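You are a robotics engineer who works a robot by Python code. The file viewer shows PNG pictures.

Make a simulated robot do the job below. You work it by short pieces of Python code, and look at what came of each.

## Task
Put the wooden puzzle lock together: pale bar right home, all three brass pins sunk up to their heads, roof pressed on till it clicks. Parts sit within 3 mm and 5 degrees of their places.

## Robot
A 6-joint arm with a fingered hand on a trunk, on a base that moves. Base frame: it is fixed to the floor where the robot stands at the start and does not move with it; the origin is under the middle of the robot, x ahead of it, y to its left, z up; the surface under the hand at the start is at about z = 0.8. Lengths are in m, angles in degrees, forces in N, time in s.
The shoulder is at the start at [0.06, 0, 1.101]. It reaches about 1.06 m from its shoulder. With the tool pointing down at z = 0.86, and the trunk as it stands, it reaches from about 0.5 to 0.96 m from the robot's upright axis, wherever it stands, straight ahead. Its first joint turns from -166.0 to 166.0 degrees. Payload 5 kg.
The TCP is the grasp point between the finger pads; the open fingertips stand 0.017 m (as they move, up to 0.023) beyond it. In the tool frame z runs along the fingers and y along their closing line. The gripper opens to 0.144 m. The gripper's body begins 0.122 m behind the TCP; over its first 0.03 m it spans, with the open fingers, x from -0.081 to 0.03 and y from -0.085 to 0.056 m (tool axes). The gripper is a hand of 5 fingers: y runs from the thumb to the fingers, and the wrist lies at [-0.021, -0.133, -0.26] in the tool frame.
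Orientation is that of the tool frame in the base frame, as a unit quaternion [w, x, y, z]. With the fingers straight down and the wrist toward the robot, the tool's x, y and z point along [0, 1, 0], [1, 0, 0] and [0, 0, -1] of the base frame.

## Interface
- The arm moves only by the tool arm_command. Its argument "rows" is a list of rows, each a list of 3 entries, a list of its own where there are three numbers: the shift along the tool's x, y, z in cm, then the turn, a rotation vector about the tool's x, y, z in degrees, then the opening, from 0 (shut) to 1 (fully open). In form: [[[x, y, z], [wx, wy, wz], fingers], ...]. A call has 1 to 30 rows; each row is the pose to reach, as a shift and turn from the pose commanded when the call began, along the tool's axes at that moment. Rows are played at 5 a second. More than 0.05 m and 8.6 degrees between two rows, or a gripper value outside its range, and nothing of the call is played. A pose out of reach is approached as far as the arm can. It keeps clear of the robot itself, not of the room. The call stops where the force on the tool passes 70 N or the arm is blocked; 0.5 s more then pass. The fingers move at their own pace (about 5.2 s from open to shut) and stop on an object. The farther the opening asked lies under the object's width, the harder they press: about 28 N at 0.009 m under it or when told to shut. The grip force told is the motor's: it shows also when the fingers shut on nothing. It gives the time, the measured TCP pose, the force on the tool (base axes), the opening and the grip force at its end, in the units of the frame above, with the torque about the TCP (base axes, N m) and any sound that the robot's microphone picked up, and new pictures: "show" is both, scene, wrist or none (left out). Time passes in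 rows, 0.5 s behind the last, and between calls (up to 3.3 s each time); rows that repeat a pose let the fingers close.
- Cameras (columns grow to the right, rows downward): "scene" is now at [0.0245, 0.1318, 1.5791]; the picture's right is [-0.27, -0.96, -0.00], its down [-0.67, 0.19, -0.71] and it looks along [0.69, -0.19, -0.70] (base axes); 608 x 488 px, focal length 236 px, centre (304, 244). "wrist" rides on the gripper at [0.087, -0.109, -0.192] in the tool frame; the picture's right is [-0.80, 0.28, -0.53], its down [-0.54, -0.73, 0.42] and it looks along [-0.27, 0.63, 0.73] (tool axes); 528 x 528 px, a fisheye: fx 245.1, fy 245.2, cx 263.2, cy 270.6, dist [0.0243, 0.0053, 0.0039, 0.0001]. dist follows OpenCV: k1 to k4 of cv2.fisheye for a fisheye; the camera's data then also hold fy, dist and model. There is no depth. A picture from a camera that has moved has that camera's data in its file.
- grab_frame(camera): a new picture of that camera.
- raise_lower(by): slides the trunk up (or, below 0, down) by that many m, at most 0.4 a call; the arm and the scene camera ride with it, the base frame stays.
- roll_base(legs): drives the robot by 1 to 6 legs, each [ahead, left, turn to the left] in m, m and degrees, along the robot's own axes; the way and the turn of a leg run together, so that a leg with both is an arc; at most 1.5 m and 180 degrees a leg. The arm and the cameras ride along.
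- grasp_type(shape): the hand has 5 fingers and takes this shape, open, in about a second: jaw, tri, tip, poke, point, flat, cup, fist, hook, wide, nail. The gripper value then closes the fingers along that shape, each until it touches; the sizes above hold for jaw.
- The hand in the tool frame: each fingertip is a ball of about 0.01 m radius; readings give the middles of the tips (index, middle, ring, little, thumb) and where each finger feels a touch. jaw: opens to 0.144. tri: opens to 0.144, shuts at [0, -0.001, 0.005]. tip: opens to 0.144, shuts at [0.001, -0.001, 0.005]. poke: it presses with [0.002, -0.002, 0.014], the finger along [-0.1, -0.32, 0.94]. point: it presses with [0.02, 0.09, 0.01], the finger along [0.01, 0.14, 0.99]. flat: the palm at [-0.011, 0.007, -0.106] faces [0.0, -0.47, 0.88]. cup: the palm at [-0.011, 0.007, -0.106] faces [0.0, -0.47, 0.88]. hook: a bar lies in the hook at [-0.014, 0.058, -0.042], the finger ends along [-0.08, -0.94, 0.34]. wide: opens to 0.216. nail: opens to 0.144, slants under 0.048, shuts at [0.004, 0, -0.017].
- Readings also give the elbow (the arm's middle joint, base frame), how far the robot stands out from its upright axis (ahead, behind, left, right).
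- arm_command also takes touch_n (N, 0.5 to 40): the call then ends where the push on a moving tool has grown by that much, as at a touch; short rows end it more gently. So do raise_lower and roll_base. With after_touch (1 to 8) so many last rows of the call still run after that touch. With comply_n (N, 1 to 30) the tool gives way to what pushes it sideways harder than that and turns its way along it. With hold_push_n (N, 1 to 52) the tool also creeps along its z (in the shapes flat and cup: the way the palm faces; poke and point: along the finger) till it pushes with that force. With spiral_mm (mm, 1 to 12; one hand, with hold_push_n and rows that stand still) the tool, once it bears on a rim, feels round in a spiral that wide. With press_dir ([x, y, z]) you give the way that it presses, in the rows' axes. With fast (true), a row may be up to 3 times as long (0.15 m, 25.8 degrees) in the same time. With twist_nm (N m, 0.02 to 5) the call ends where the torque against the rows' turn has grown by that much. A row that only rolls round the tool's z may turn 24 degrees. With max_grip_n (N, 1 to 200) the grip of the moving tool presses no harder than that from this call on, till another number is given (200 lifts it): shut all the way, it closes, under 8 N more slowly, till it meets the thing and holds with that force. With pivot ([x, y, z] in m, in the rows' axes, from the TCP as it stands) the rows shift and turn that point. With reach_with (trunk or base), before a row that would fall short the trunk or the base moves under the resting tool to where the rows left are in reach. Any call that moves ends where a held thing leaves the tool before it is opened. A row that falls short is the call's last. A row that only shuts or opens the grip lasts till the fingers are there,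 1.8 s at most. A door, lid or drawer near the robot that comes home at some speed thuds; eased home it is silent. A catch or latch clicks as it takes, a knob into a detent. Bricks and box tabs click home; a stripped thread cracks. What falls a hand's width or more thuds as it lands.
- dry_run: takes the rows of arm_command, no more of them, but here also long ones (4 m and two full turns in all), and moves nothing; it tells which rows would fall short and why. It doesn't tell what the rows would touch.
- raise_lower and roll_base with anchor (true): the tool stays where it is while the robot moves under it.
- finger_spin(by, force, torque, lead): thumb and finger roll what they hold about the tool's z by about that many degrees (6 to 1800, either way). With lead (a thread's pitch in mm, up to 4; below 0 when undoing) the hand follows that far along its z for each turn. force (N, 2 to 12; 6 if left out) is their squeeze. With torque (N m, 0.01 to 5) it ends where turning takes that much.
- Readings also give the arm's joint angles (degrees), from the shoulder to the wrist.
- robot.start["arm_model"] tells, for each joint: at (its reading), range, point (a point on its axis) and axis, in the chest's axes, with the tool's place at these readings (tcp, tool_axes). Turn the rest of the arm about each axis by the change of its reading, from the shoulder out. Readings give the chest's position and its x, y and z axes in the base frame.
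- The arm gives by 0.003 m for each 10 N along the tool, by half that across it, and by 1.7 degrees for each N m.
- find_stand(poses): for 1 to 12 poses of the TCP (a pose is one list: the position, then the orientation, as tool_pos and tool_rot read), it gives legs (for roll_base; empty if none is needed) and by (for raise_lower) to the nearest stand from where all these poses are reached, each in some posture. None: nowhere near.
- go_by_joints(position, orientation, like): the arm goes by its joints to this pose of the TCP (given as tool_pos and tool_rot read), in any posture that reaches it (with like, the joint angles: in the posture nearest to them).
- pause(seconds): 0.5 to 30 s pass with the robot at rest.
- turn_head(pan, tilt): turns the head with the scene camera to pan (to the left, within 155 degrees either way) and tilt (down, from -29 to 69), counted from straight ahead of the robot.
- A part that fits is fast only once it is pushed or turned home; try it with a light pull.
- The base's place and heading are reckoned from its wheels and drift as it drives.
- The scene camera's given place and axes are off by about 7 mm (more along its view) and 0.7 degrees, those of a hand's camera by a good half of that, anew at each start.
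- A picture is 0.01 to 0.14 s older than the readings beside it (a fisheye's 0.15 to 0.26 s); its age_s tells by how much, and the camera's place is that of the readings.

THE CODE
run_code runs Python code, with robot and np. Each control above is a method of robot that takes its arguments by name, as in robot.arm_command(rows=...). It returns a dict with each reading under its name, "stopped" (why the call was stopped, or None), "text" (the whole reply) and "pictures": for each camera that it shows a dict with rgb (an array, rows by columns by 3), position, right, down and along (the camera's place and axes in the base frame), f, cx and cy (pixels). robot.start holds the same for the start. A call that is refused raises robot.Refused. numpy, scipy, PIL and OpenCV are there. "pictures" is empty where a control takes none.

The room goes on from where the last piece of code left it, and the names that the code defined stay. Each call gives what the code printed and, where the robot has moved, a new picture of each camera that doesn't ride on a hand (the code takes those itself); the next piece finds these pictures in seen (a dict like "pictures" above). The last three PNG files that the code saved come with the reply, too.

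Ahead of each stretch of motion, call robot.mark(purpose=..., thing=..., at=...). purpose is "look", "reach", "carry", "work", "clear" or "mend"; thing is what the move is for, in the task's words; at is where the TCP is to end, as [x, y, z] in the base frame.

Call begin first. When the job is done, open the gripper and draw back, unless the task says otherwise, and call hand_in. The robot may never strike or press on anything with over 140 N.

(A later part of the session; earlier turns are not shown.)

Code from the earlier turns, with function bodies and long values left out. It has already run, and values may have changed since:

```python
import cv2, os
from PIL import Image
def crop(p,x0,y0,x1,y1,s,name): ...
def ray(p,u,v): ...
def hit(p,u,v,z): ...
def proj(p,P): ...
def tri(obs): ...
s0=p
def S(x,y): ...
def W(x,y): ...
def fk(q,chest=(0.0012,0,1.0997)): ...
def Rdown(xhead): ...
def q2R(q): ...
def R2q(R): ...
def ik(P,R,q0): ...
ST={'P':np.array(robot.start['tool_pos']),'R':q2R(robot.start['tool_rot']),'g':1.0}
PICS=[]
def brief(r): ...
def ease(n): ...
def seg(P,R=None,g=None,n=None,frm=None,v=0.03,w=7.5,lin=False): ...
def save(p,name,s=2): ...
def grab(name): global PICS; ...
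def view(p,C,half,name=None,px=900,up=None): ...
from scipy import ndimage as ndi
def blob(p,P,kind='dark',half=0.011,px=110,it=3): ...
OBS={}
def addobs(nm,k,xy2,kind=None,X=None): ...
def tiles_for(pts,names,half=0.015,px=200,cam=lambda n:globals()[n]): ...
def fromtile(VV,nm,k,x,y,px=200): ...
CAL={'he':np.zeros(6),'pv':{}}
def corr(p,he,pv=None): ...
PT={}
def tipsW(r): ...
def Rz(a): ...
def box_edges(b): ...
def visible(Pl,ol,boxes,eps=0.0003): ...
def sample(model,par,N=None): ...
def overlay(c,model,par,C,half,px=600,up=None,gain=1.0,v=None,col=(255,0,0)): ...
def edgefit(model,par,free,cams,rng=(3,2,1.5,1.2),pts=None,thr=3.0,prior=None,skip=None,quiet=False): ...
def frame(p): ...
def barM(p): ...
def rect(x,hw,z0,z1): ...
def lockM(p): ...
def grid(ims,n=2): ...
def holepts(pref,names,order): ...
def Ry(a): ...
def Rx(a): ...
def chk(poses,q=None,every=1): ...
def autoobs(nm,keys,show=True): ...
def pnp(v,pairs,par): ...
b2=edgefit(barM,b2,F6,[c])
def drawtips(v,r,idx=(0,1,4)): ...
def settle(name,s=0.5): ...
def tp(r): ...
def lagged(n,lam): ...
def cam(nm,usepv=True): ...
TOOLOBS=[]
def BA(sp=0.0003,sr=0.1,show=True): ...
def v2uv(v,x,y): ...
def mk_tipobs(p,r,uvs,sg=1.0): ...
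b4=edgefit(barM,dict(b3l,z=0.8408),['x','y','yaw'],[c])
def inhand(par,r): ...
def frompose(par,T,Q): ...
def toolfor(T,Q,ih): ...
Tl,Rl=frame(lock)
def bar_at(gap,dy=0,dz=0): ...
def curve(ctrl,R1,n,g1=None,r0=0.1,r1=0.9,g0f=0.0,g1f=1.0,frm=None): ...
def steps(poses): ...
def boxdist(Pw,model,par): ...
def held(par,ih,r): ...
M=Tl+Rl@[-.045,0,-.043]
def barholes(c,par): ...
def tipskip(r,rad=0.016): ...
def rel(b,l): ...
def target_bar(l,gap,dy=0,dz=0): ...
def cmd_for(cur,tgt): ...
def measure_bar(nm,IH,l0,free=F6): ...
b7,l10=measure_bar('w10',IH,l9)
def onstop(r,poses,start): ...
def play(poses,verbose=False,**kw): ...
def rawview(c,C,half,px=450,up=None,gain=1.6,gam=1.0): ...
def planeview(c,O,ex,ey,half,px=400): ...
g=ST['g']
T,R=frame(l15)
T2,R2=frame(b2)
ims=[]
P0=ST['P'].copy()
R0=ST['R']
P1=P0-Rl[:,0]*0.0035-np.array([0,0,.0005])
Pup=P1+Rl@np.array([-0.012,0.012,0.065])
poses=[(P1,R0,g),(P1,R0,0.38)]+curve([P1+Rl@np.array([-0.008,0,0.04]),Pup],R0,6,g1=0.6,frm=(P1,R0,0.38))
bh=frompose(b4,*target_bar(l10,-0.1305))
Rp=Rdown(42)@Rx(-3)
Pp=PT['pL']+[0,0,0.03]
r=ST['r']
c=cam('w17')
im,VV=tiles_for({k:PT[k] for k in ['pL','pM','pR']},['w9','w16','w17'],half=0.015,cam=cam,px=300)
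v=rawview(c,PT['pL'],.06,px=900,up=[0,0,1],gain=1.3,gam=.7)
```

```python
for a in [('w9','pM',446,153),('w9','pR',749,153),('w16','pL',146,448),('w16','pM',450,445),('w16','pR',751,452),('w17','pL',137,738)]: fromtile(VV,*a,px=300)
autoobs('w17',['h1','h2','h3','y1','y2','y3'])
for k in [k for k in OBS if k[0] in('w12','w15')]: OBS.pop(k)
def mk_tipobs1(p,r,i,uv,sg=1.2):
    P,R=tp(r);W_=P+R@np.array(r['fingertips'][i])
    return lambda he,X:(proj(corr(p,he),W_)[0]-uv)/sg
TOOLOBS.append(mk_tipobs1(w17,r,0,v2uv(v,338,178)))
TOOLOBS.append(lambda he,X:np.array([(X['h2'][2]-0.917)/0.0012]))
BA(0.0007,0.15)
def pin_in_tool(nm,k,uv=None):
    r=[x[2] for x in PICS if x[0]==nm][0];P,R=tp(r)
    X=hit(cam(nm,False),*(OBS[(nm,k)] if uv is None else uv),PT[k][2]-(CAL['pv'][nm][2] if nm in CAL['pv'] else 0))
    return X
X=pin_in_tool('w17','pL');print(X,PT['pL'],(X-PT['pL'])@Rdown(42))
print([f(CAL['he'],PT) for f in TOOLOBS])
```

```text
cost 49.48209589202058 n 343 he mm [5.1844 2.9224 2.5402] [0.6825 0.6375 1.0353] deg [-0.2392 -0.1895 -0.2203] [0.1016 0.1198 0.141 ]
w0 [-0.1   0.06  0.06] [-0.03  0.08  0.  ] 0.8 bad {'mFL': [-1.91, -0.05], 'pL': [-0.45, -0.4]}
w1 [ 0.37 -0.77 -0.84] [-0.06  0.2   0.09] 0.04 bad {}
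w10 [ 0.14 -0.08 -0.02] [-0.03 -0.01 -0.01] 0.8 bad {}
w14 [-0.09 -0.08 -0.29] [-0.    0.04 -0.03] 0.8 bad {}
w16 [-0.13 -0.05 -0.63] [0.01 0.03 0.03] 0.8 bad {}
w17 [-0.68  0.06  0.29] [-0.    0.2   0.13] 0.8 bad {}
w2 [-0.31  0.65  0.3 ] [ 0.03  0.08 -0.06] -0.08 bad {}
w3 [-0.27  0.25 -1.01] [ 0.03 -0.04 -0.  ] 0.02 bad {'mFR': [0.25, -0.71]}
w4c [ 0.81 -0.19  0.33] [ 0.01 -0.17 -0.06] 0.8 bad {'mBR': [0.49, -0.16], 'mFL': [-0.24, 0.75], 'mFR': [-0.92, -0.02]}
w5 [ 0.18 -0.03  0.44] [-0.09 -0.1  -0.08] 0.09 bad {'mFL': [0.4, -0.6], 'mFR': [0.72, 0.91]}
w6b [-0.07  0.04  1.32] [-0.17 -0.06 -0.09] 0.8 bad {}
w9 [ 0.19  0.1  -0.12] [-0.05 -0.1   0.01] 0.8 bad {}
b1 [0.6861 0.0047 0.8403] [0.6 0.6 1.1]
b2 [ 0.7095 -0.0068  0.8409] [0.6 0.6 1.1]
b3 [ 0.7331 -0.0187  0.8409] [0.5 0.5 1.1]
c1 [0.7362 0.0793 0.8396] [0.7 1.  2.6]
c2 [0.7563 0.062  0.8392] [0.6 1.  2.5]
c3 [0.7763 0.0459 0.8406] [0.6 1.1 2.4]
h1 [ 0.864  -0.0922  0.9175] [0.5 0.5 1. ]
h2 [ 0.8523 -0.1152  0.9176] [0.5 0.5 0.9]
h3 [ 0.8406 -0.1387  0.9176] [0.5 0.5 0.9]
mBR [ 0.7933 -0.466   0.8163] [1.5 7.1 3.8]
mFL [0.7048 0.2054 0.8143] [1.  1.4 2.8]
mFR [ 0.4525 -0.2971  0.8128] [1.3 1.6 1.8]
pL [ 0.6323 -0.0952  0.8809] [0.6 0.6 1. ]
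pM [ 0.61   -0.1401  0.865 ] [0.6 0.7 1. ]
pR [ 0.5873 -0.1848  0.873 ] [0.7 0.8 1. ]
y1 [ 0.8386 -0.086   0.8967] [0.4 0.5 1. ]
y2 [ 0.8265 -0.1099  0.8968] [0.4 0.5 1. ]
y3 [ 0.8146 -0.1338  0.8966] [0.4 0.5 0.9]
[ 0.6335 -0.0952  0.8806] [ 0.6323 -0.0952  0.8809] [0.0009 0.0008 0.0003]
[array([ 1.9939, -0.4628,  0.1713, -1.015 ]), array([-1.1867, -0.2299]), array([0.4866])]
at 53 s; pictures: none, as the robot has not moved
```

```python
Rp=Rdown(42)@Rx(-1)
PINCH=np.array([0.0005,-0.001,0.005])
def pre_to_grasp(X,depth=0.009):
    err=tp(ST['r'])[0]-ST['P']
    return X-[0,0,depth]-Rp@PINCH-0.6*err
XL=(X*.6+PT['pL']*.4)
Pg=pre_to_grasp(XL)
robot.mark(purpose='reach',thing='longest brass pin',at=Pg.tolist())
r=play(seg(Pg,Rp,0.18,n=8),touch_n=4)
settle('w18');r=ST['r'];print(r['fingertips'],r.get('touch'));c=cam('w18')
def drawpin(v,top,ax=(0,0,1),L=0.064,col=(255,0,0)):
    ax=np.array(ax,float);e1=np.cross(ax,[1,0,0]);e1/=np.linalg.norm(e1);e2=np.cross(ax,e1);a=np.linspace(0,2*np.pi,24)[:,None]
    for d,rr in [(0,.0072),(.017,.0065),(L,.0035)]:
        for uv in proj(v,top-ax*d+rr*(np.cos(a)*e1+np.sin(a)*e2)): cv2.circle(v['rgb'],(int(round(uv[0])),int(round(uv[1]))),1,col,-1)
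v=rawview(c,XL-[0,0,.015],.045,px=900,up=[0,0,1],gain=1.3,gam=.7);drawtips(v,r,(0,4));drawpin(v,XL,L=.049);Image.fromarray(v['rgb']).save('a.png')
print((XL-tp(r)[0])@tp(r)[1])
```

```text
t 55.1 pos [0.6332, -0.0993, 0.8774] cmd [ 0.6336 -0.0961  0.8766] roterr [-0.27 -0.21  0.2 ] F [0.7, 0.3, 0.1] T [-0.01, -0.01, 0.0] w 0.0264 gf 0.0 stopped None
t 55.6 pos [0.6332, -0.0993, 0.8776] cmd [ 0.6336 -0.0961  0.8766] roterr [-0.16 -0.17  0.2 ] F [-0.5, -0.1, 0.5] T [-0.02, -0.01, -0.01] w 0.0257 gf 0.1 stopped None
[[0.0011, 0.0228, 0.0058], [-0.012, -0.0056, -0.0665], [-0.0353, -0.0097, -0.0783], [-0.0507, -0.0124, -0.0883], [0.0005, -0.0247, 0.0033]] None
[ 0.0027 -0.0031 -0.0032]
at 56 s; pictures: scene, a.png
```

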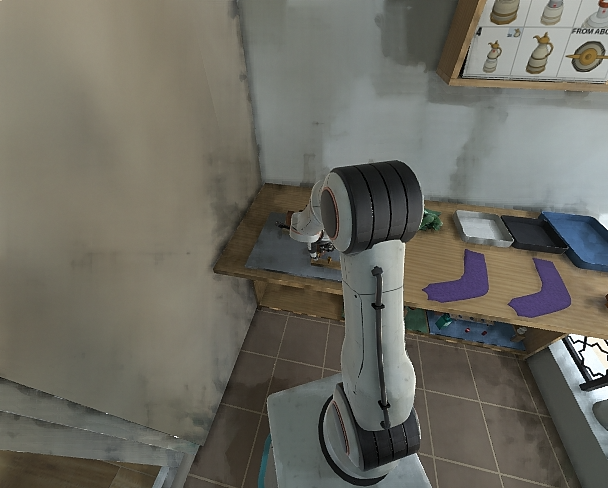

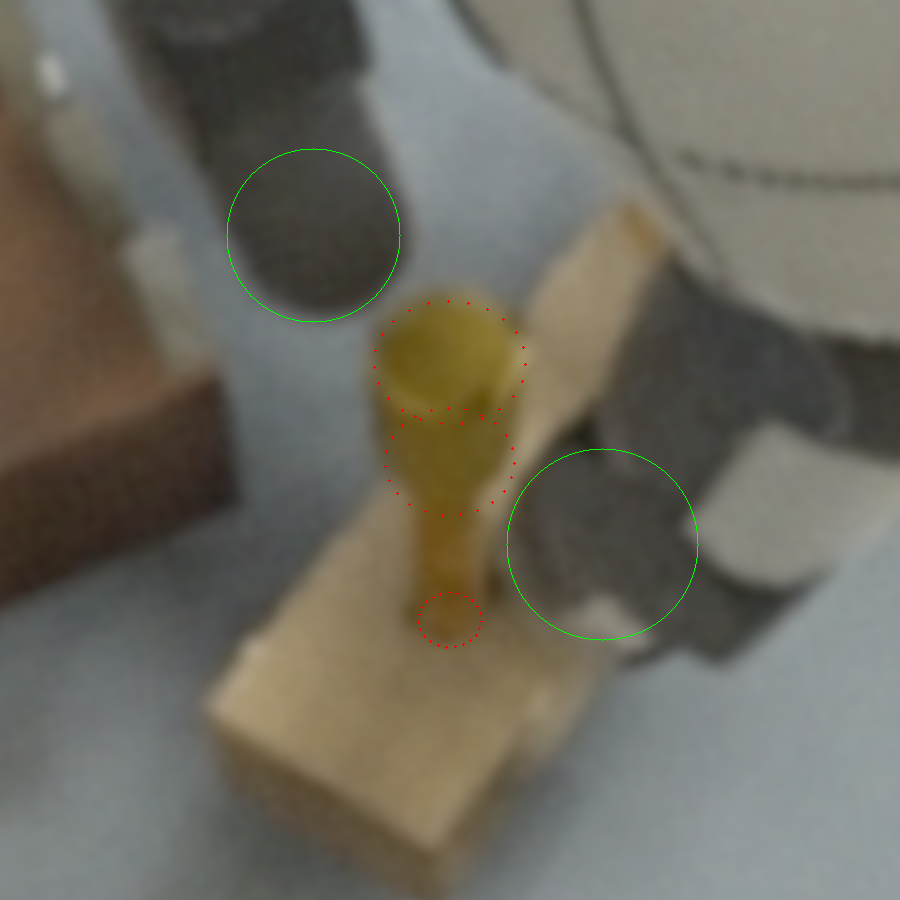

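```python
X=hit(v,446,355,XL[2]);P,R=tp(r);e=X-[0,0,.009]-(P+R@PINCH);print(e)
r=play(seg(ST['P']+e*[1,1,.5],Rp,0.145,n=3))
settle('w19');r=ST['r'];print(r['fingertips'],r.get('touch'),r['joint angles']);c=cam('w19')
v=rawview(c,XL-[0,0,.015],.045,px=900,up=[0,0,1],gain=1.3,gam=.7);drawtips(v,r,(0,4));drawpin(v,X,L=.049);Image.fromarray(v['rgb']).save('a.png')
print((X-tp(r)[0])@tp(r)[1])
```

```text
[ 0.0005  0.0025 -0.0009]
t 56.8 pos [0.6342, -0.095, 0.8764] cmd [ 0.634  -0.0936  0.8762] roterr [-0.16 -0.17  0.2 ] F [0.7, 0.5, -0.3] T [0.0, -0.02, -0.01] w 0.0235 gf 0.2 stopped None
t 57.4 pos [0.6342, -0.0949, 0.8763] cmd [ 0.634  -0.0936  0.8762] roterr [-0.16 -0.17  0.2 ] F [-0.3, 0.0, 0.5] T [0.03, -0.03, -0.02] w 0.023 gf 0.0 stopped None
[[0.0071, 0.0192, 0.0056], [-0.0186, -0.0055, -0.0674], [-0.0353, -0.0097, -0.0783], [-0.0518, -0.0112, -0.0889], [-0.0001, -0.022, 0.0041]] None [0.8, 20.9, 0.0, 117.8, -75.0, 34.4, 94.4]
[-0.0012  0.0003 -0.0044]
at 57 s; pictures: scene, a.png
```

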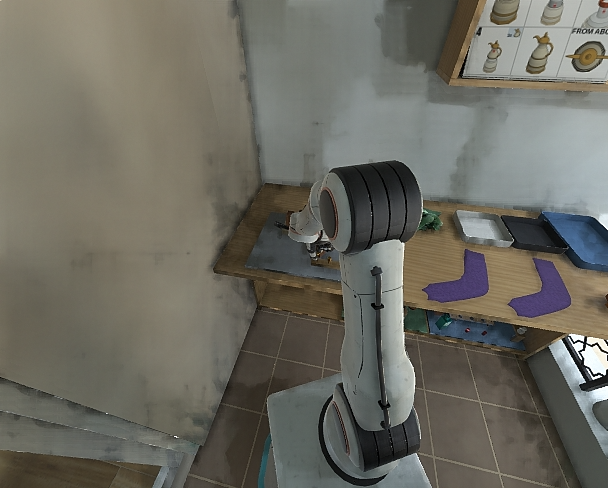

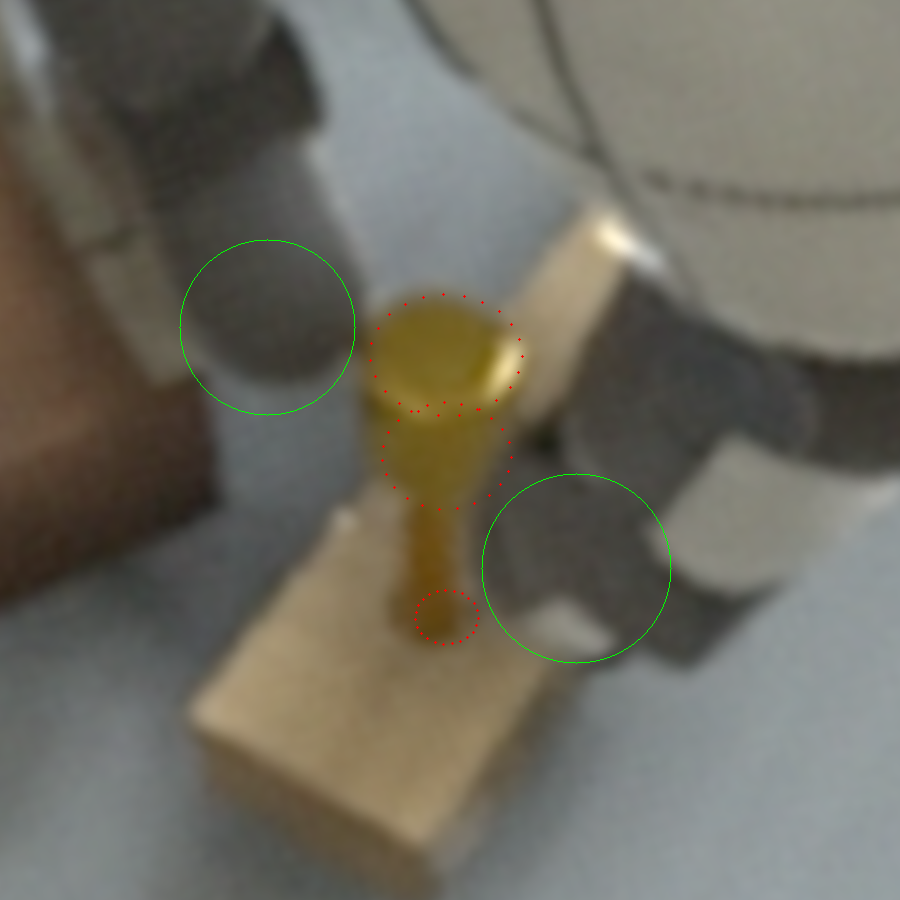

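```python
ims=[]
for nm in ['w17','w18','w19']:
    im=globals()[nm]['rgb'][225:385,205:345].astype(np.float32)
    ims.append(np.clip(255*(cv2.resize(im,None,fx=4,fy=4,interpolation=cv2.INTER_CUBIC).clip(0,255)/255)**.6*1.2,0,255).astype(np.uint8))
Image.fromarray(np.hstack(ims)).save('a.png')
for nm in ['w17','w18','w19']:
    rr=[x[2] for x in PICS if x[0]==nm][0];print(rr['joint angles'],rr['chest position'],rr['chest axes'])
    l=edgefit(lockM,l10,['x','y','z'],[cam(nm,False)],rng=(2,1.5,1.2))
print(r['text'])
```

```text
[0.3, 16.7, 0.0, 118.3, -73.0, 37.0, 90.1] [0.0017, -0.0002, 1.1019] [[1.0, 0.0, -0.001], [0.0, 1.0, -0.0003], [0.001, 0.0003, 1.0]]
n 520 med 0.12 {'x': (0.8533, 0.0001), 'y': (-0.1158, 0.0001), 'z': (0.918, 0.0001)}
[1.2, 20.8, 0.0, 117.9, -75.0, 34.1, 94.3] [0.0018, -0.0002, 1.1019] [[1.0, 0.0, -0.0011], [0.0, 1.0, -0.0003], [0.0011, 0.0003, 1.0]]
n 502 med 0.13 {'x': (0.8533, 0.0001), 'y': (-0.1164, 0.0001), 'z': (0.9179, 0.0001)}
[0.8, 20.9, 0.0, 117.8, -75.0, 34.4, 94.4] [0.0018, -0.0002, 1.1019] [[1.0, 0.0, -0.0011], [0.0, 1.0, -0.0003], [0.0011, 0.0003, 1.0]]
n 511 med 0.14 {'x': (0.8549, 0.0001), 'y': (-0.116, 0.0001), 'z': (0.9179, 0.0001)}
t: 57.4
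tool_pos: [0.6342, -0.0949, 0.8763]
tool_rot: [0.01, 0.933, 0.36, 0.004]
contact_force: [-0.3, 0.0, 0.5]
mean force: [0.09, -0.03, -0.01]
torque: [0.03, -0.03, -0.02]
grip_width: 0.023
grasp_force: 0.0
shape: tip
fingertips: [[0.0071, 0.0192, 0.0056], [-0.0186, -0.0055, -0.0674], [-0.0353, -0.0097, -0.0783], [-0.0518, -0.0112, -0.0889], [-0.0001, -0.022, 0.0041]]
joint angles: [0.8, 20.9, 0.0, 117.8, -75.0, 34.4, 94.4]
elbow: [0.2231, -0.0021, 1.4173]
trunk travel left (down, up): [-0.51, 0.08]
robot x, y, heading: [-0.0013, -0.0007, -0.3]
stands out: [0.691, 0.319, 0.319, 0.319]
chest position: [0.0018, -0.0002, 1.1019]
chest axes: [[1.0, 0.0, -0.0011], [0.0, 1.0, -0.0003], [0.0011, 0.0003, 1.0]]
head pan, tilt: [-15.7, 44.4]
at 57 s; pictures: a.png
```

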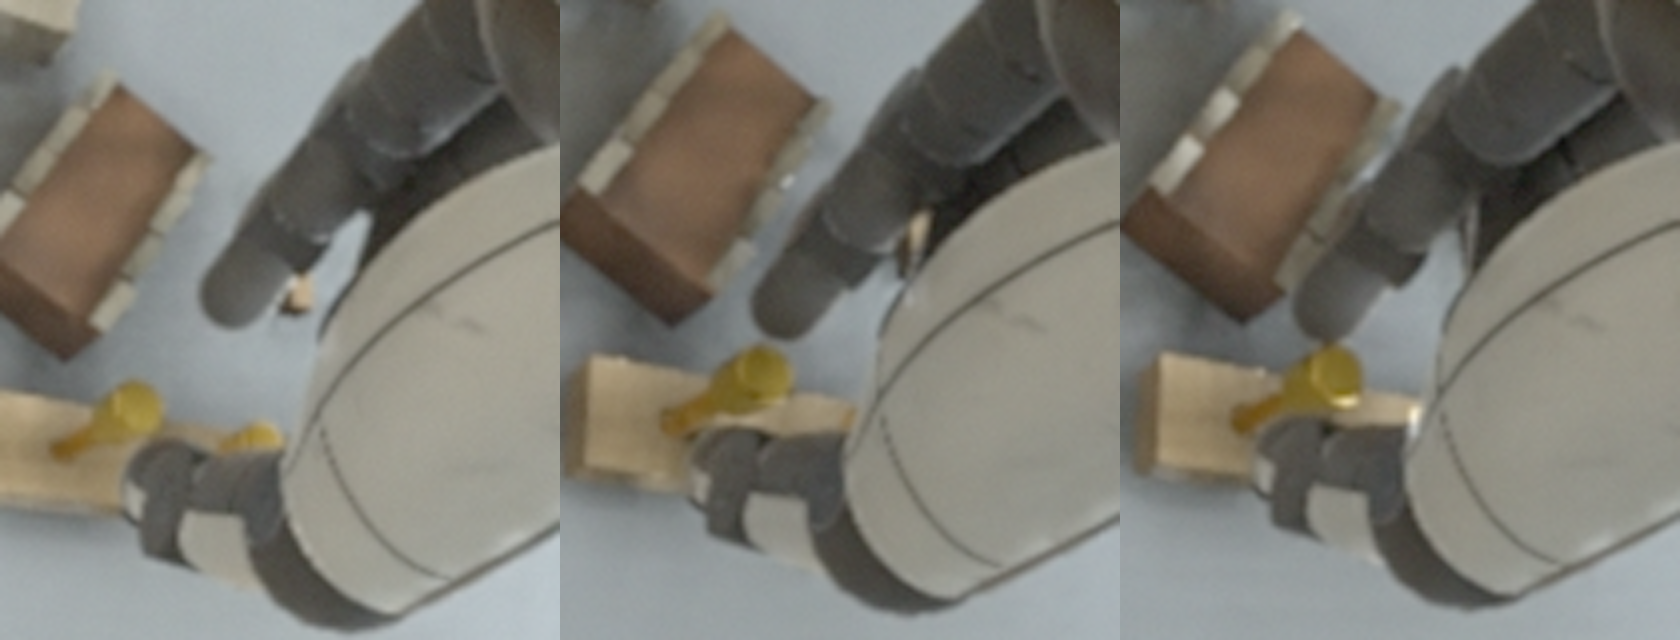

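```python
r=play(seg(ST['P']-Rp[:,0]*0.0012,Rp,0.118,n=2))
settle('w20');r=ST['r'];print(r['fingertips'],r.get('touch'));c=cam('w20')
v=rawview(c,XL-[0,0,.015],.045,px=900,up=[0,0,1],gain=1.3,gam=.7);drawtips(v,r,(0,4));drawpin(v,X,L=.049);Image.fromarray(v['rgb']).save('a.png')
print((X-tp(r)[0])@tp(r)[1])
```

```text
t 59.1 pos [0.6364, -0.0889, 0.8779] cmd [ 0.6331 -0.0944  0.8762] roterr [-0.06 -0.13  0.45] F [8.3, 16.6, 0.7] T [0.13, -0.06, 0.13] w 0.0124 gf 0.0 stopped None
t 59.6 pos [0.6371, -0.0869, 0.8801] cmd [ 0.6331 -0.0944  0.8762] roterr [ 0.19 -0.15  0.82] F [8.7, 23.2, 2.5] T [0.11, -0.03, 0.23] w 0.0151 gf 0.1 stopped None
[[0.004, 0.0084, 0.0026], [-0.0131, -0.0054, -0.0673], [-0.035, -0.0103, -0.0789], [-0.0507, -0.0118, -0.0874], [-0.0002, -0.0196, 0.0041]] [[-0.0027, 0.0122, 0.006], None, None, None, None]
[-0.0088  0.0041 -0.0006]
at 60 s; pictures: scene, a.png
```

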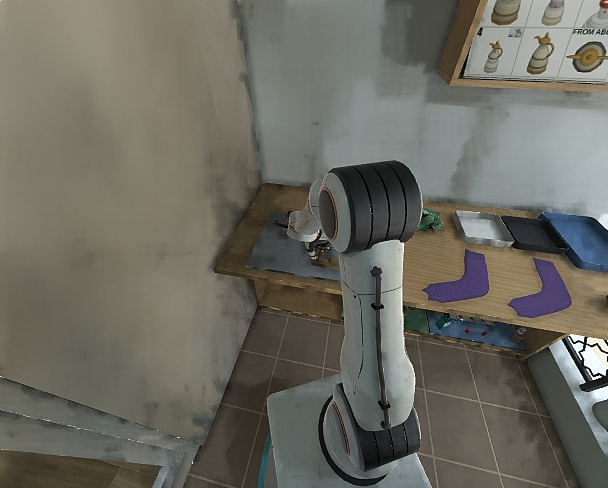

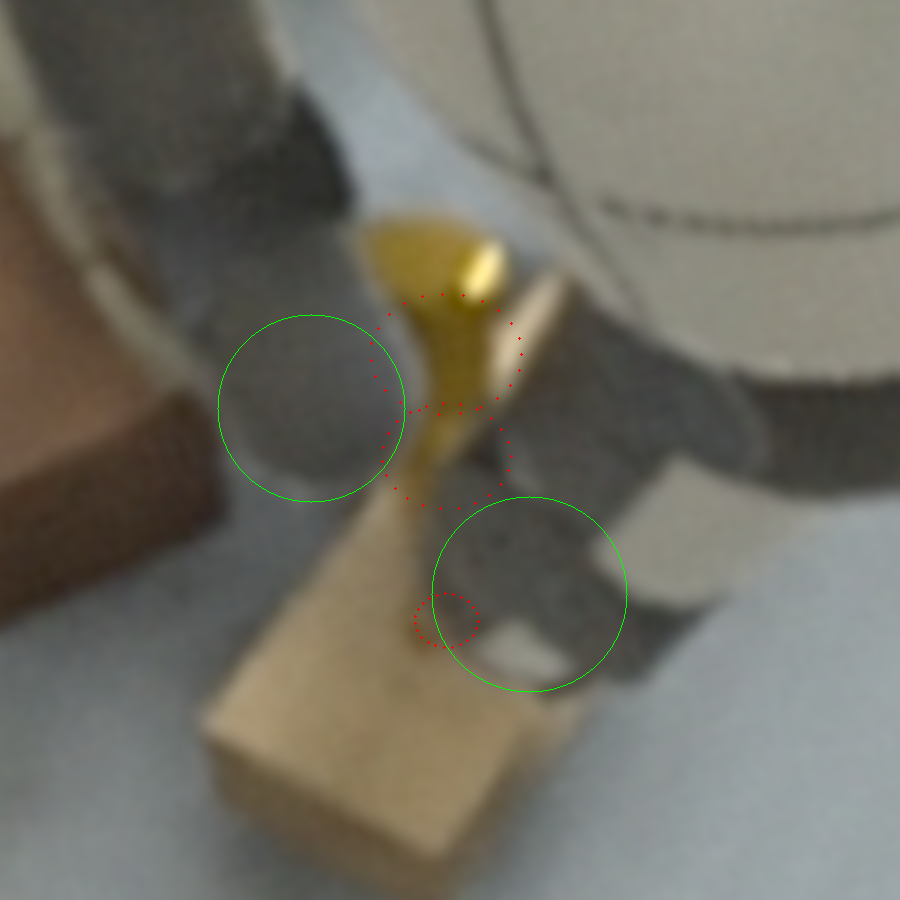

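```python
print(r['text'])
Pn=ST['P']+Rp@np.array([0.021,-0.009,0])
robot.mark(purpose='mend',thing='longest brass pin',at=Pn.tolist())
r=play(seg(Pn,Rp,None,n=8,lin=True),verbose=True)
settle('w21');r=ST['r'];print(r['fingertips'],r.get('touch'));c=cam('w21')
v=rawview(c,XL-[0,0,.015],.06,px=900,up=[0,0,1],gain=1.3,gam=.7);drawtips(v,r,(0,4));drawpin(v,X,L=.049);Image.fromarray(v['rgb']).save('a.png');save(w21,'w.png')
print((X-tp(r)[0])@tp(r)[1])
```

```text
t: 59.6
tool_pos: [0.6371, -0.0869, 0.8801]
tool_rot: [0.007, 0.931, 0.365, 0.005]
contact_force: [8.7, 23.2, 2.5]
mean force: [7.91, 19.23, 0.9]
torque: [0.11, -0.03, 0.23]
grip_width: 0.0151
grasp_force: 0.1
shape: tip
fingertips: [[0.004, 0.0084, 0.0026], [-0.0131, -0.0054, -0.0673], [-0.035, -0.0103, -0.0789], [-0.0507, -0.0118, -0.0874], [-0.0002, -0.0196, 0.0041]]
touch: [[-0.0027, 0.0122, 0.006], -, -, -, -]
joint angles: [0.5, 20.8, 0.0, 117.3, -73.4, 34.1, 93.0]
elbow: [0.222, 0.0002, 1.4157]
trunk travel left (down, up): [-0.51, 0.08]
robot x, y, heading: [-0.0012, -0.0005, -0.3]
stands out: [0.695, 0.319, 0.319, 0.319]
chest position: [0.0009, 0.0018, 1.1008]
chest axes: [[1.0, 0.0007, -0.0015], [-0.0007, 1.0, -0.0019], [0.0015, 0.0019, 1.0]]
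head pan, tilt: [-15.7, 44.4]
t 60.1 pos [0.6316, -0.097, 0.8761] cmd [ 0.6316 -0.097   0.8761] roterr [0. 0. 0.] F [0.2, -0.7, 0.2] T [0.01, -0.02, 0.02] w 0.0184 gf 0.1 stopped stopped in row 1: the held thing left the tool; the commanded pose is now the measured one
t: 60.1
tool_pos: [0.6316, -0.097, 0.8761]
tool_rot: [0.007, 0.934, 0.358, 0.002]
contact_force: [0.2, -0.7, 0.2]
torque: [0.01, -0.02, 0.02]
grip_width: 0.0184
grasp_force: 0.1
shape: tip
fingertips: [[-0.0019, 0.037, 0.008], [-0.0126, -0.0052, -0.0658], [-0.035, -0.0103, -0.0789], [-0.0507, -0.0118, -0.0874], [-0.0002, -0.0196, 0.0041]]
joint angles: [0.9, 21.0, 0.0, 117.6, -73.8, 34.5, 93.2]
elbow: [0.2225, -0.0013, 1.4176]
joints allow a turn about the tool's z of: [180.0, -30.0]
trunk travel left (down, up): [-0.51, 0.08]
robot x, y, heading: [0.0031, -0.0045, 0.1]
stands out: [0.691, 0.319, 0.319, 0.319]
chest position: [0.0011, -0.0003, 1.1004]
chest axes: [[1.0, -0.0021, -0.001], [0.0021, 1.0, 0.0002], [0.001, -0.0002, 1.0]]
head pan, tilt: [-15.7, 44.4]
stopped in row 1: the held thing left the tool; the commanded pose is now the measured one
t 60.7 pos [0.6318, -0.0966, 0.8761] cmd [ 0.6316 -0.097   0.8761] roterr [-0.04  0.11 -0.11] F [0.5, -1.2, -0.8] T [0.01, -0.02, 0.0] w 0.0174 gf 0.2 stopped None
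[[0.0007, 0.0188, 0.0058], [-0.0128, -0.0043, -0.0673], [-0.035, -0.0103, -0.0789], [-0.0507, -0.0118, -0.0874], [-0.0002, -0.0196, 0.0041]] None
[ 0.0017  0.0006 -0.0046]
at 61 s; pictures: scene, a.png, w.png
```

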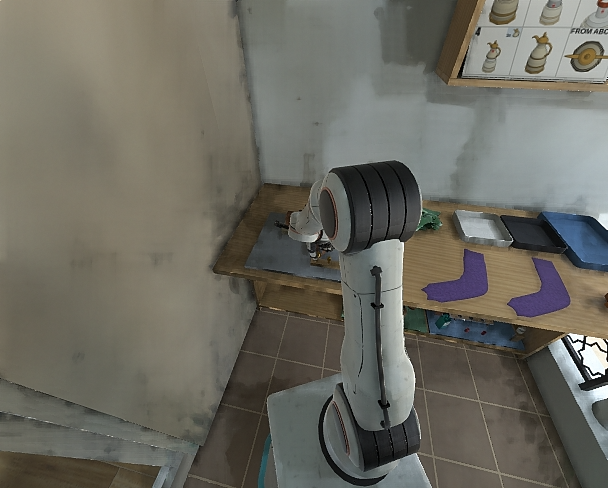

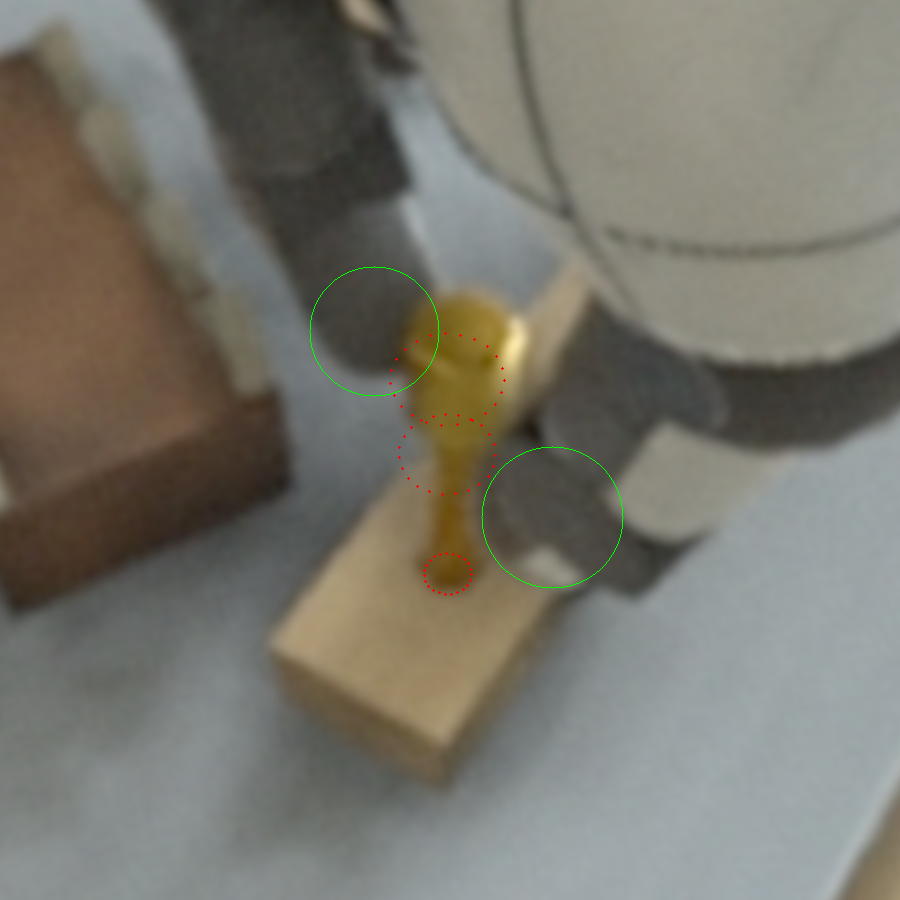

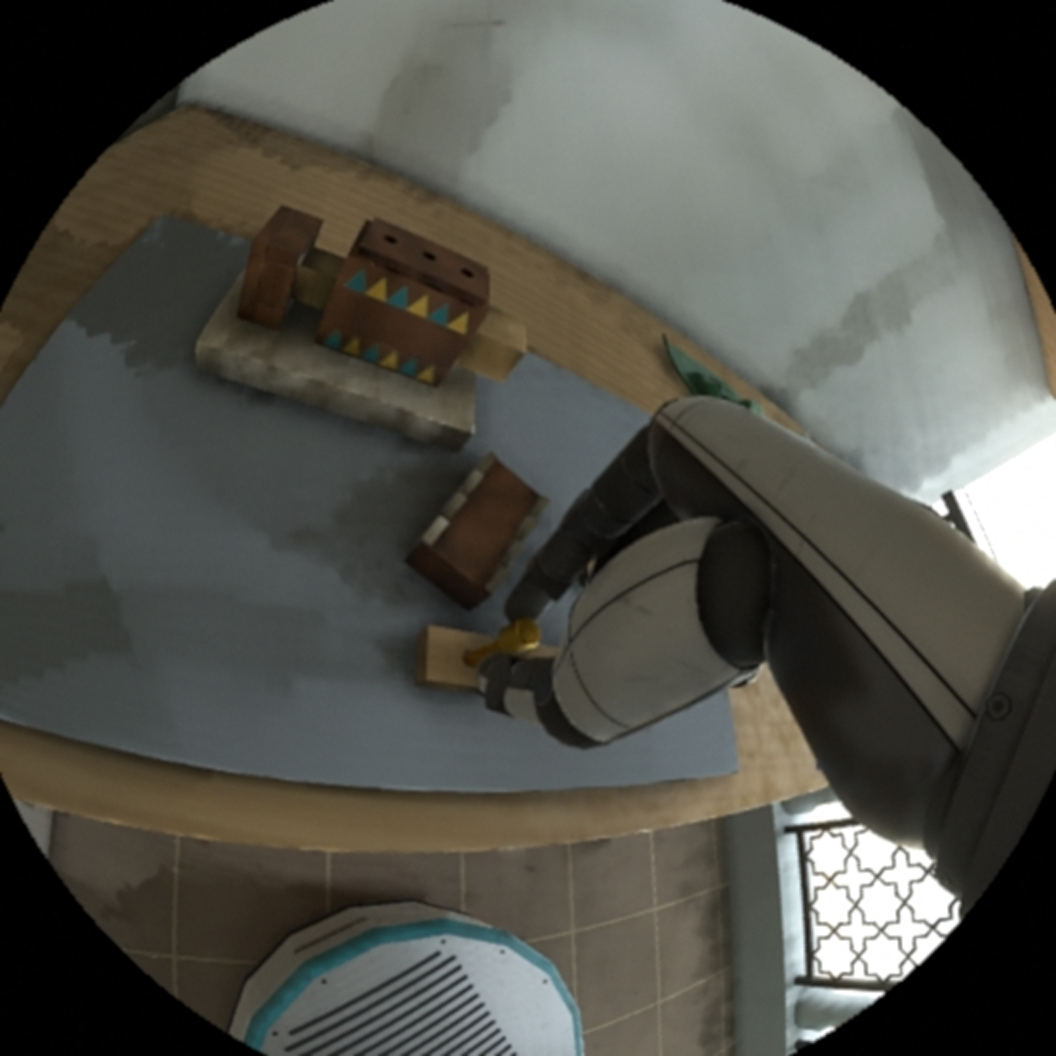

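```python
settle('w22');r=ST['r'];print(r['text']);c=cam('w22')
l=edgefit(lockM,l10,['x','y','z','yaw'],[c],rng=(3,2,1.5,1.2))
ims=[]
for nm in ['w18','w21','w22']:
    v=rawview(cam(nm),XL-[0,0,.015],.035,px=560,up=[0,0,1],gain=1.4,gam=.8);drawpin(v,X,L=.049);ims.append(v['rgb'])
Image.fromarray(np.hstack(ims)).save('a.png')
a=cv2.resize(s0['rgb'][235:280,300:355],None,fx=12,fy=12,interpolation=cv2.INTER_CUBIC);b_=cv2.resize(seen['scene']['rgb'][235:280,300:355],None,fx=12,fy=12,interpolation=cv2.INTER_CUBIC)
Image.fromarray(np.hstack([a,b_])).save('b.png')
```

```text
t 61.2 pos [0.6322, -0.0963, 0.8766] cmd [ 0.6316 -0.097   0.8761] roterr [-0.04  0.11 -0.11] F [-0.7, 0.1, -0.8] T [-0.01, -0.03, 0.01] w 0.0174 gf 0.1 stopped None
t: 61.2
tool_pos: [0.6322, -0.0963, 0.8766]
tool_rot: [0.007, 0.934, 0.357, 0.001]
contact_force: [-0.7, 0.1, -0.8]
mean force: [-0.1, -0.03, 0.17]
torque: [-0.01, -0.03, 0.01]
grip_width: 0.0174
grasp_force: 0.1
shape: tip
fingertips: [[0.0007, 0.0188, 0.0058], [-0.0128, -0.0043, -0.0673], [-0.035, -0.0103, -0.0789], [-0.0507, -0.0118, -0.0874], [-0.0002, -0.0196, 0.0041]]
joint angles: [0.8, 21.0, 0.0, 117.4, -73.8, 34.8, 93.1]
elbow: [0.2217, -0.0014, 1.4177]
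trunk travel left (down, up): [-0.51, 0.08]
robot x, y, heading: [0.0031, -0.0044, 0.1]
stands out: [0.691, 0.319, 0.319, 0.319]
chest position: [0.0018, -0.0001, 1.1011]
chest axes: [[1.0, -0.0017, -0.0011], [0.0017, 1.0, -0.0003], [0.0011, 0.0003, 1.0]]
head pan, tilt: [-15.7, 44.4]
n 536 med 0.14 {'x': (0.853, 0.0001), 'y': (-0.1169, 0.0001), 'z': (0.9177, 0.0001), 'yaw': (63.194, 0.0884)}
at 61 s; pictures: scene, a.png, b.png
```

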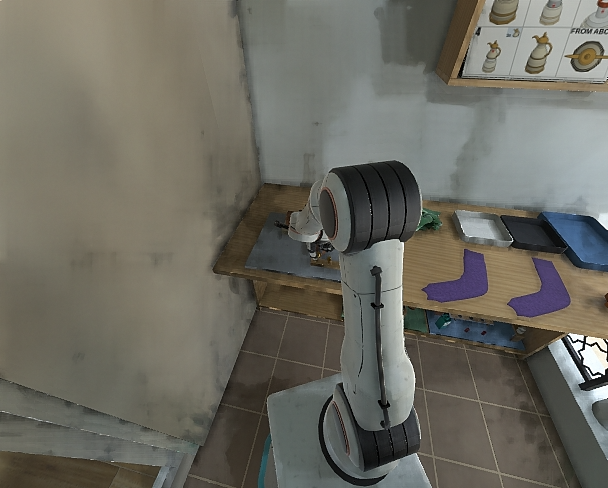

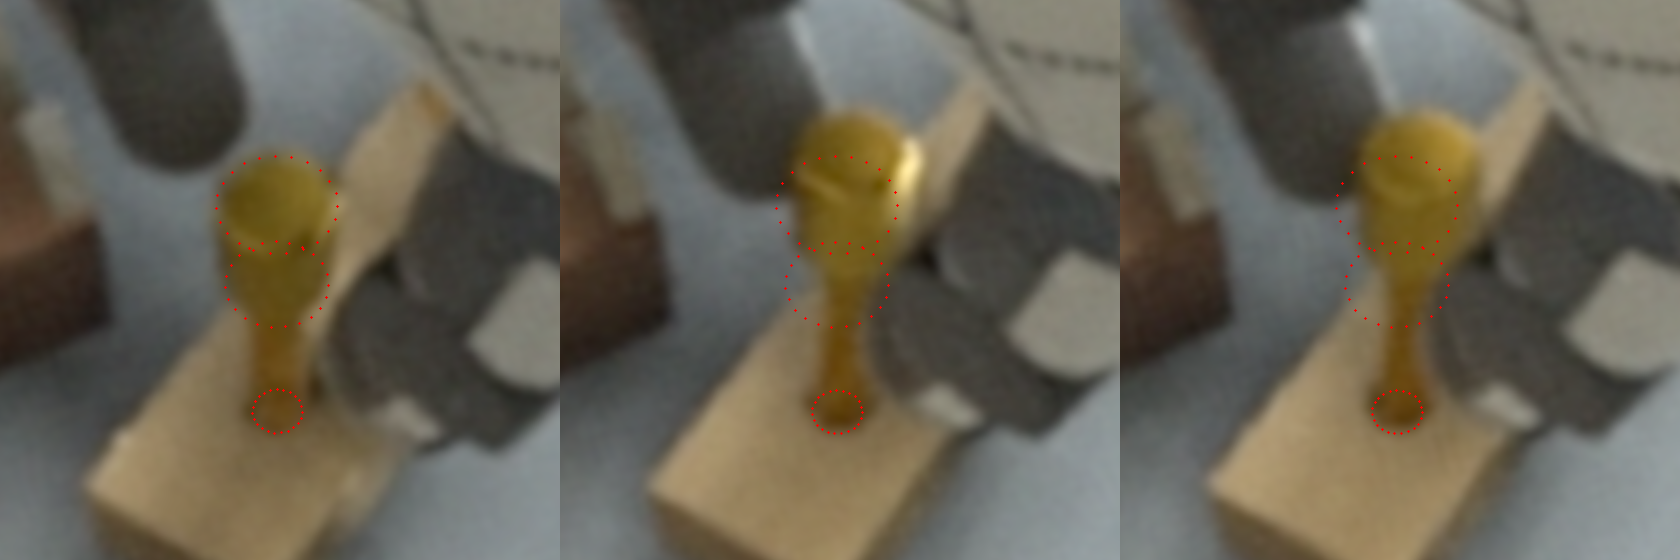

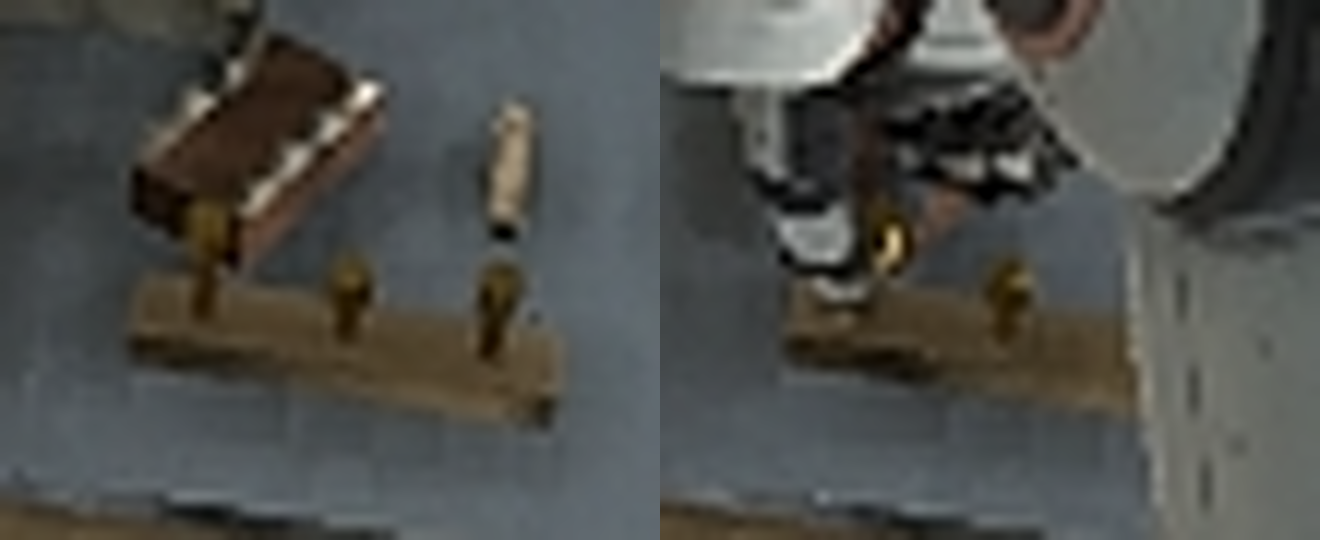

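```python
Xt=hit(v,301,156,0.8806);Xb=hit(v,278,409,0.8318);ax=(Xt-Xb)/np.linalg.norm(Xt-Xb);print(Xt,Xb,ax,np.degrees(np.arccos(ax[2])))
P,R=tp(r);G=Xt-ax*0.009;e=G-(P+R@np.array([0.0003,-0.0005,0.005]));print(e@R)
robot.mark(purpose='mend',thing='longest brass pin',at=(ST['P']+e).tolist())
ST['g']=0.118
r=play(seg(ST['P']+e,None,None,n=4))
settle('w23');r=ST['r'];print(r['fingertips'],r.get('touch'));c=cam('w23')
v=rawview(c,XL-[0,0,.015],.035,px=800,up=[0,0,1],gain=1.4,gam=.8);drawtips(v,r,(0,4));drawpin(v,Xt,ax,L=.049);Image.fromarray(v['rgb']).save('a.png')
print((G-tp(r)[0])@tp(r)[1])
```

```text
[ 0.6313 -0.1033  0.8806] [ 0.6334 -0.0962  0.8318] [-0.0423 -0.1434  0.9888] 8.60131157120172
[-0.0045  0.0043 -0.    ]
t 62.5 pos [0.6328, -0.1033, 0.8757] cmd [ 0.6311 -0.1032  0.8762] roterr [-0.04  0.11 -0.11] F [-0.2, -0.3, 0.5] T [0.0, -0.01, -0.01] w 0.0173 gf 0.1 stopped None
t 63.0 pos [0.6327, -0.1032, 0.8758] cmd [ 0.6311 -0.1032  0.8762] roterr [-0.04  0.11 -0.11] F [-0.1, 0.2, -0.4] T [0.01, -0.02, -0.01] w 0.0173 gf 0.0 stopped None
[[0.0007, 0.0188, 0.0058], [-0.0128, -0.0043, -0.0673], [-0.035, -0.0103, -0.0789], [-0.0507, -0.0118, -0.0874], [-0.0002, -0.0196, 0.0041]] None
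[ 0.     -0.0016  0.0041]
at 63 s; pictures: scene, a.png
```

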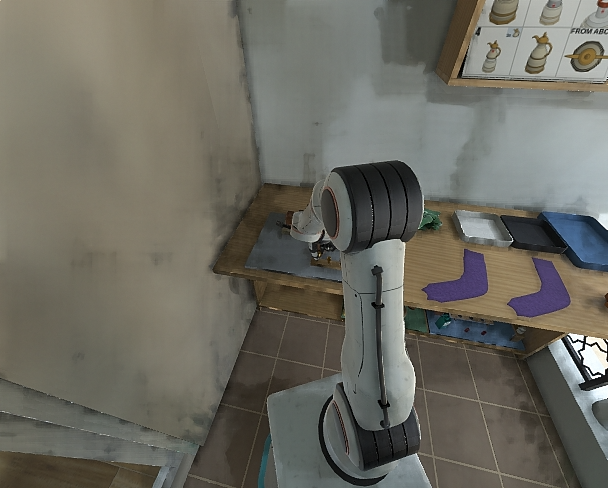

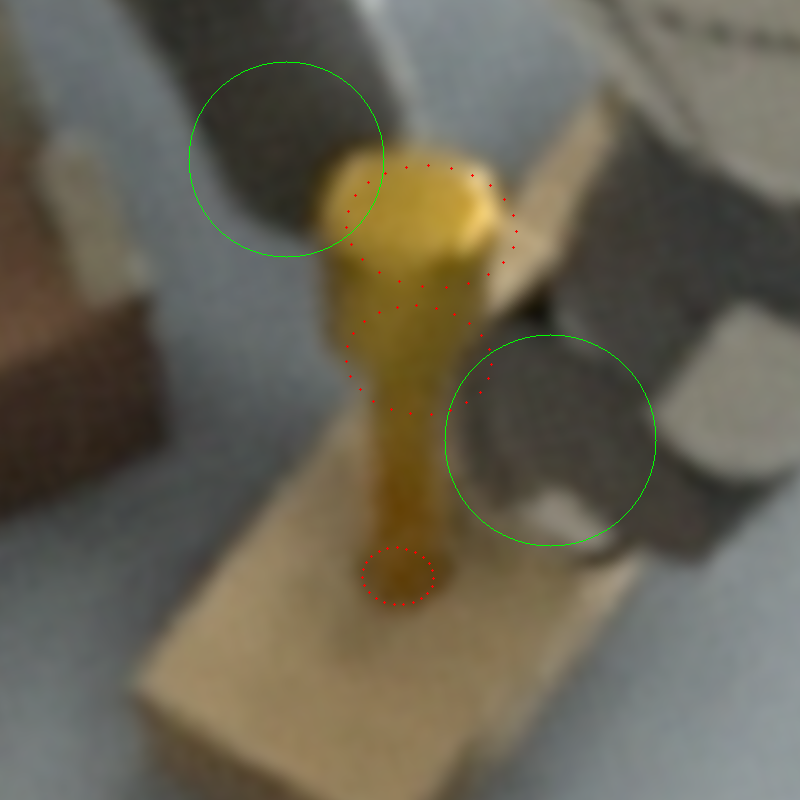

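```python
robot.mark(purpose='reach',thing='longest brass pin',at=ST['P'].tolist())
r=play([(ST['P'],ST['R'],0.0)],max_grip_n=7,verbose=True)
grab('w24');c=cam('w24')
v=rawview(c,XL-[0,0,.015],.035,px=800,up=[0,0,1],gain=1.4,gam=.8);drawtips(v,r,(0,4));drawpin(v,Xt,ax,L=.049);Image.fromarray(v['rgb']).save('a.png')
```

```text
t 64.1 pos [0.6326, -0.1031, 0.8755] cmd [ 0.6311 -0.1032  0.8762] roterr [-0.04  0.11 -0.11] F [-0.1, 0.3, -0.2] T [0.0, 0.01, 0.0] w 0.0094 gf 6.9 stopped None
t: 64.1
tool_pos: [0.6326, -0.1031, 0.8755]
tool_rot: [0.007, 0.934, 0.357, 0.001]
contact_force: [-0.1, 0.3, -0.2]
mean force: [0.03, 0.24, 0.08]
torque: [0.0, 0.01, 0.0]
grip_width: 0.0094
grasp_force: 6.9
shape: tip
fingertips: [[0.0015, 0.0133, 0.0057], [-0.0112, -0.0048, -0.0747], [-0.0353, -0.0104, -0.0848], [-0.0517, -0.0108, -0.0944], [0.0004, -0.0156, 0.0041]]
touch: [[0.0031, 0.0059, 0.0047], -, -, -, [0.0034, -0.0082, 0.0045]]
joint angles: [1.6, 21.1, 0.0, 117.5, -73.9, 34.2, 93.0]
elbow: [0.222, -0.0064, 1.4147]
joints allow a turn about the tool's z of: [180.0, -30.0]
trunk travel left (down, up): [-0.51, 0.08]
robot x, y, heading: [0.003, -0.0044, 0.1]
stands out: [0.691, 0.319, 0.319, 0.319]
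chest position: [0.0018, -0.0001, 1.101]
chest axes: [[1.0, -0.0017, -0.0011], [0.0017, 1.0, -0.0003], [0.0011, 0.0003, 1.0]]
head pan, tilt: [-15.7, 44.4]
at 64 s; pictures: scene, a.png
```

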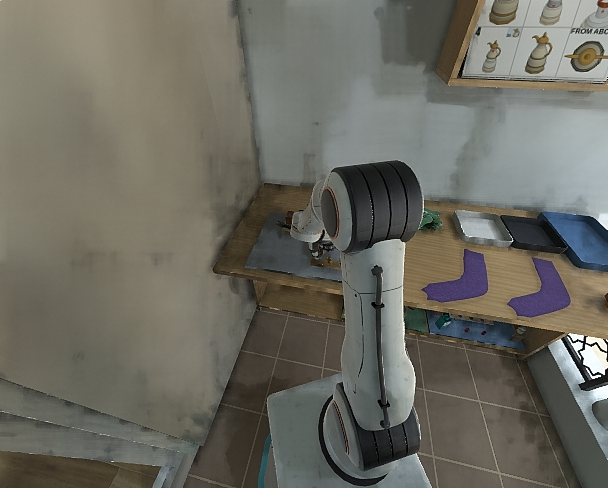

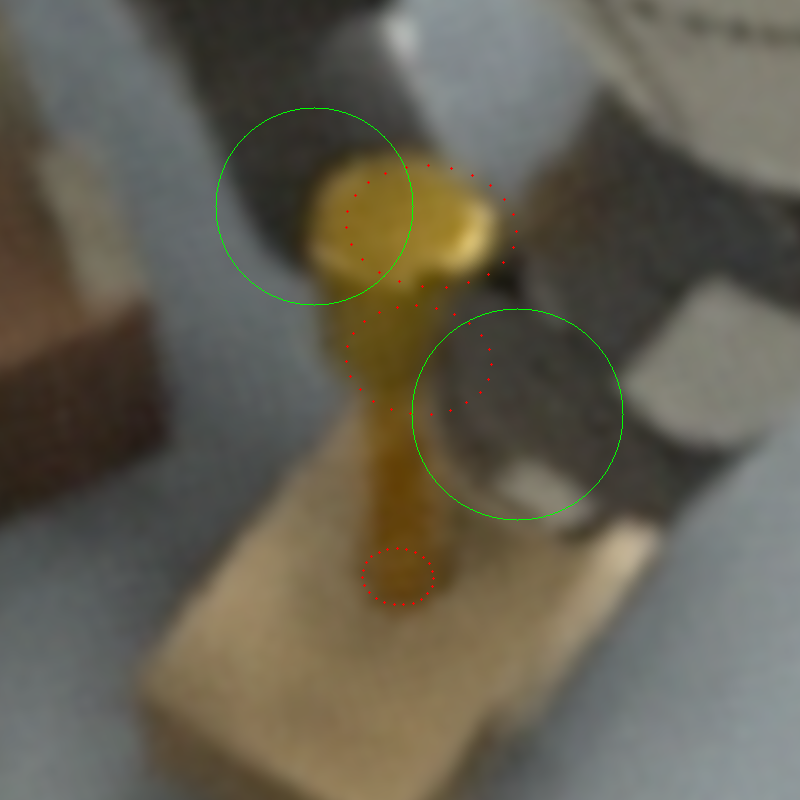

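```python
Xt=hit(v,405,218,0.8806);Xb=hit(v,404,575,0.8318);ax=(Xt-Xb)/np.linalg.norm(Xt-Xb);print(ax,(Xt-tp(r)[0])@tp(r)[1],ax@tp(r)[1])
robot.mark(purpose='carry',thing='longest brass pin',at=(PT['h2']+[0,0,.015]).tolist())
r=play(seg(ST['P']+ax*0.026,None,None,n=8),touch_n=5);print(r['fingertips'],r.get('touch'))
grab('w25');c=cam('w25')
v=rawview(c,Xt+ax*(.026-.028),.035,px=800,up=[0,0,1],gain=1.4,gam=.8);drawpin(v,Xt+ax*.026,ax,L=.062);Image.fromarray(v['rgb']).save('a.png')
```

```text
[ 0.0158 -0.1444  0.9894] [ 0.0002  0.0012 -0.0051] [-0.0876  0.1318 -0.9874]
t 66.0 pos [0.6328, -0.1068, 0.9027] cmd [ 0.6315 -0.107   0.9019] roterr [-0.04  0.11 -0.11] F [-0.3, 0.3, -0.6] T [0.02, -0.02, -0.02] w 0.0074 gf 7.4 stopped None
[[0.0027, 0.0126, 0.0063], [-0.0119, -0.0029, -0.0827], [-0.0349, -0.0056, -0.0938], [-0.0525, -0.0082, -0.1], [0.0009, -0.0174, 0.0043]] [[0.0028, 0.0065, 0.0054], None, None, None, [0.0035, -0.0077, 0.0048]]
at 66 s; pictures: scene, a.png
```

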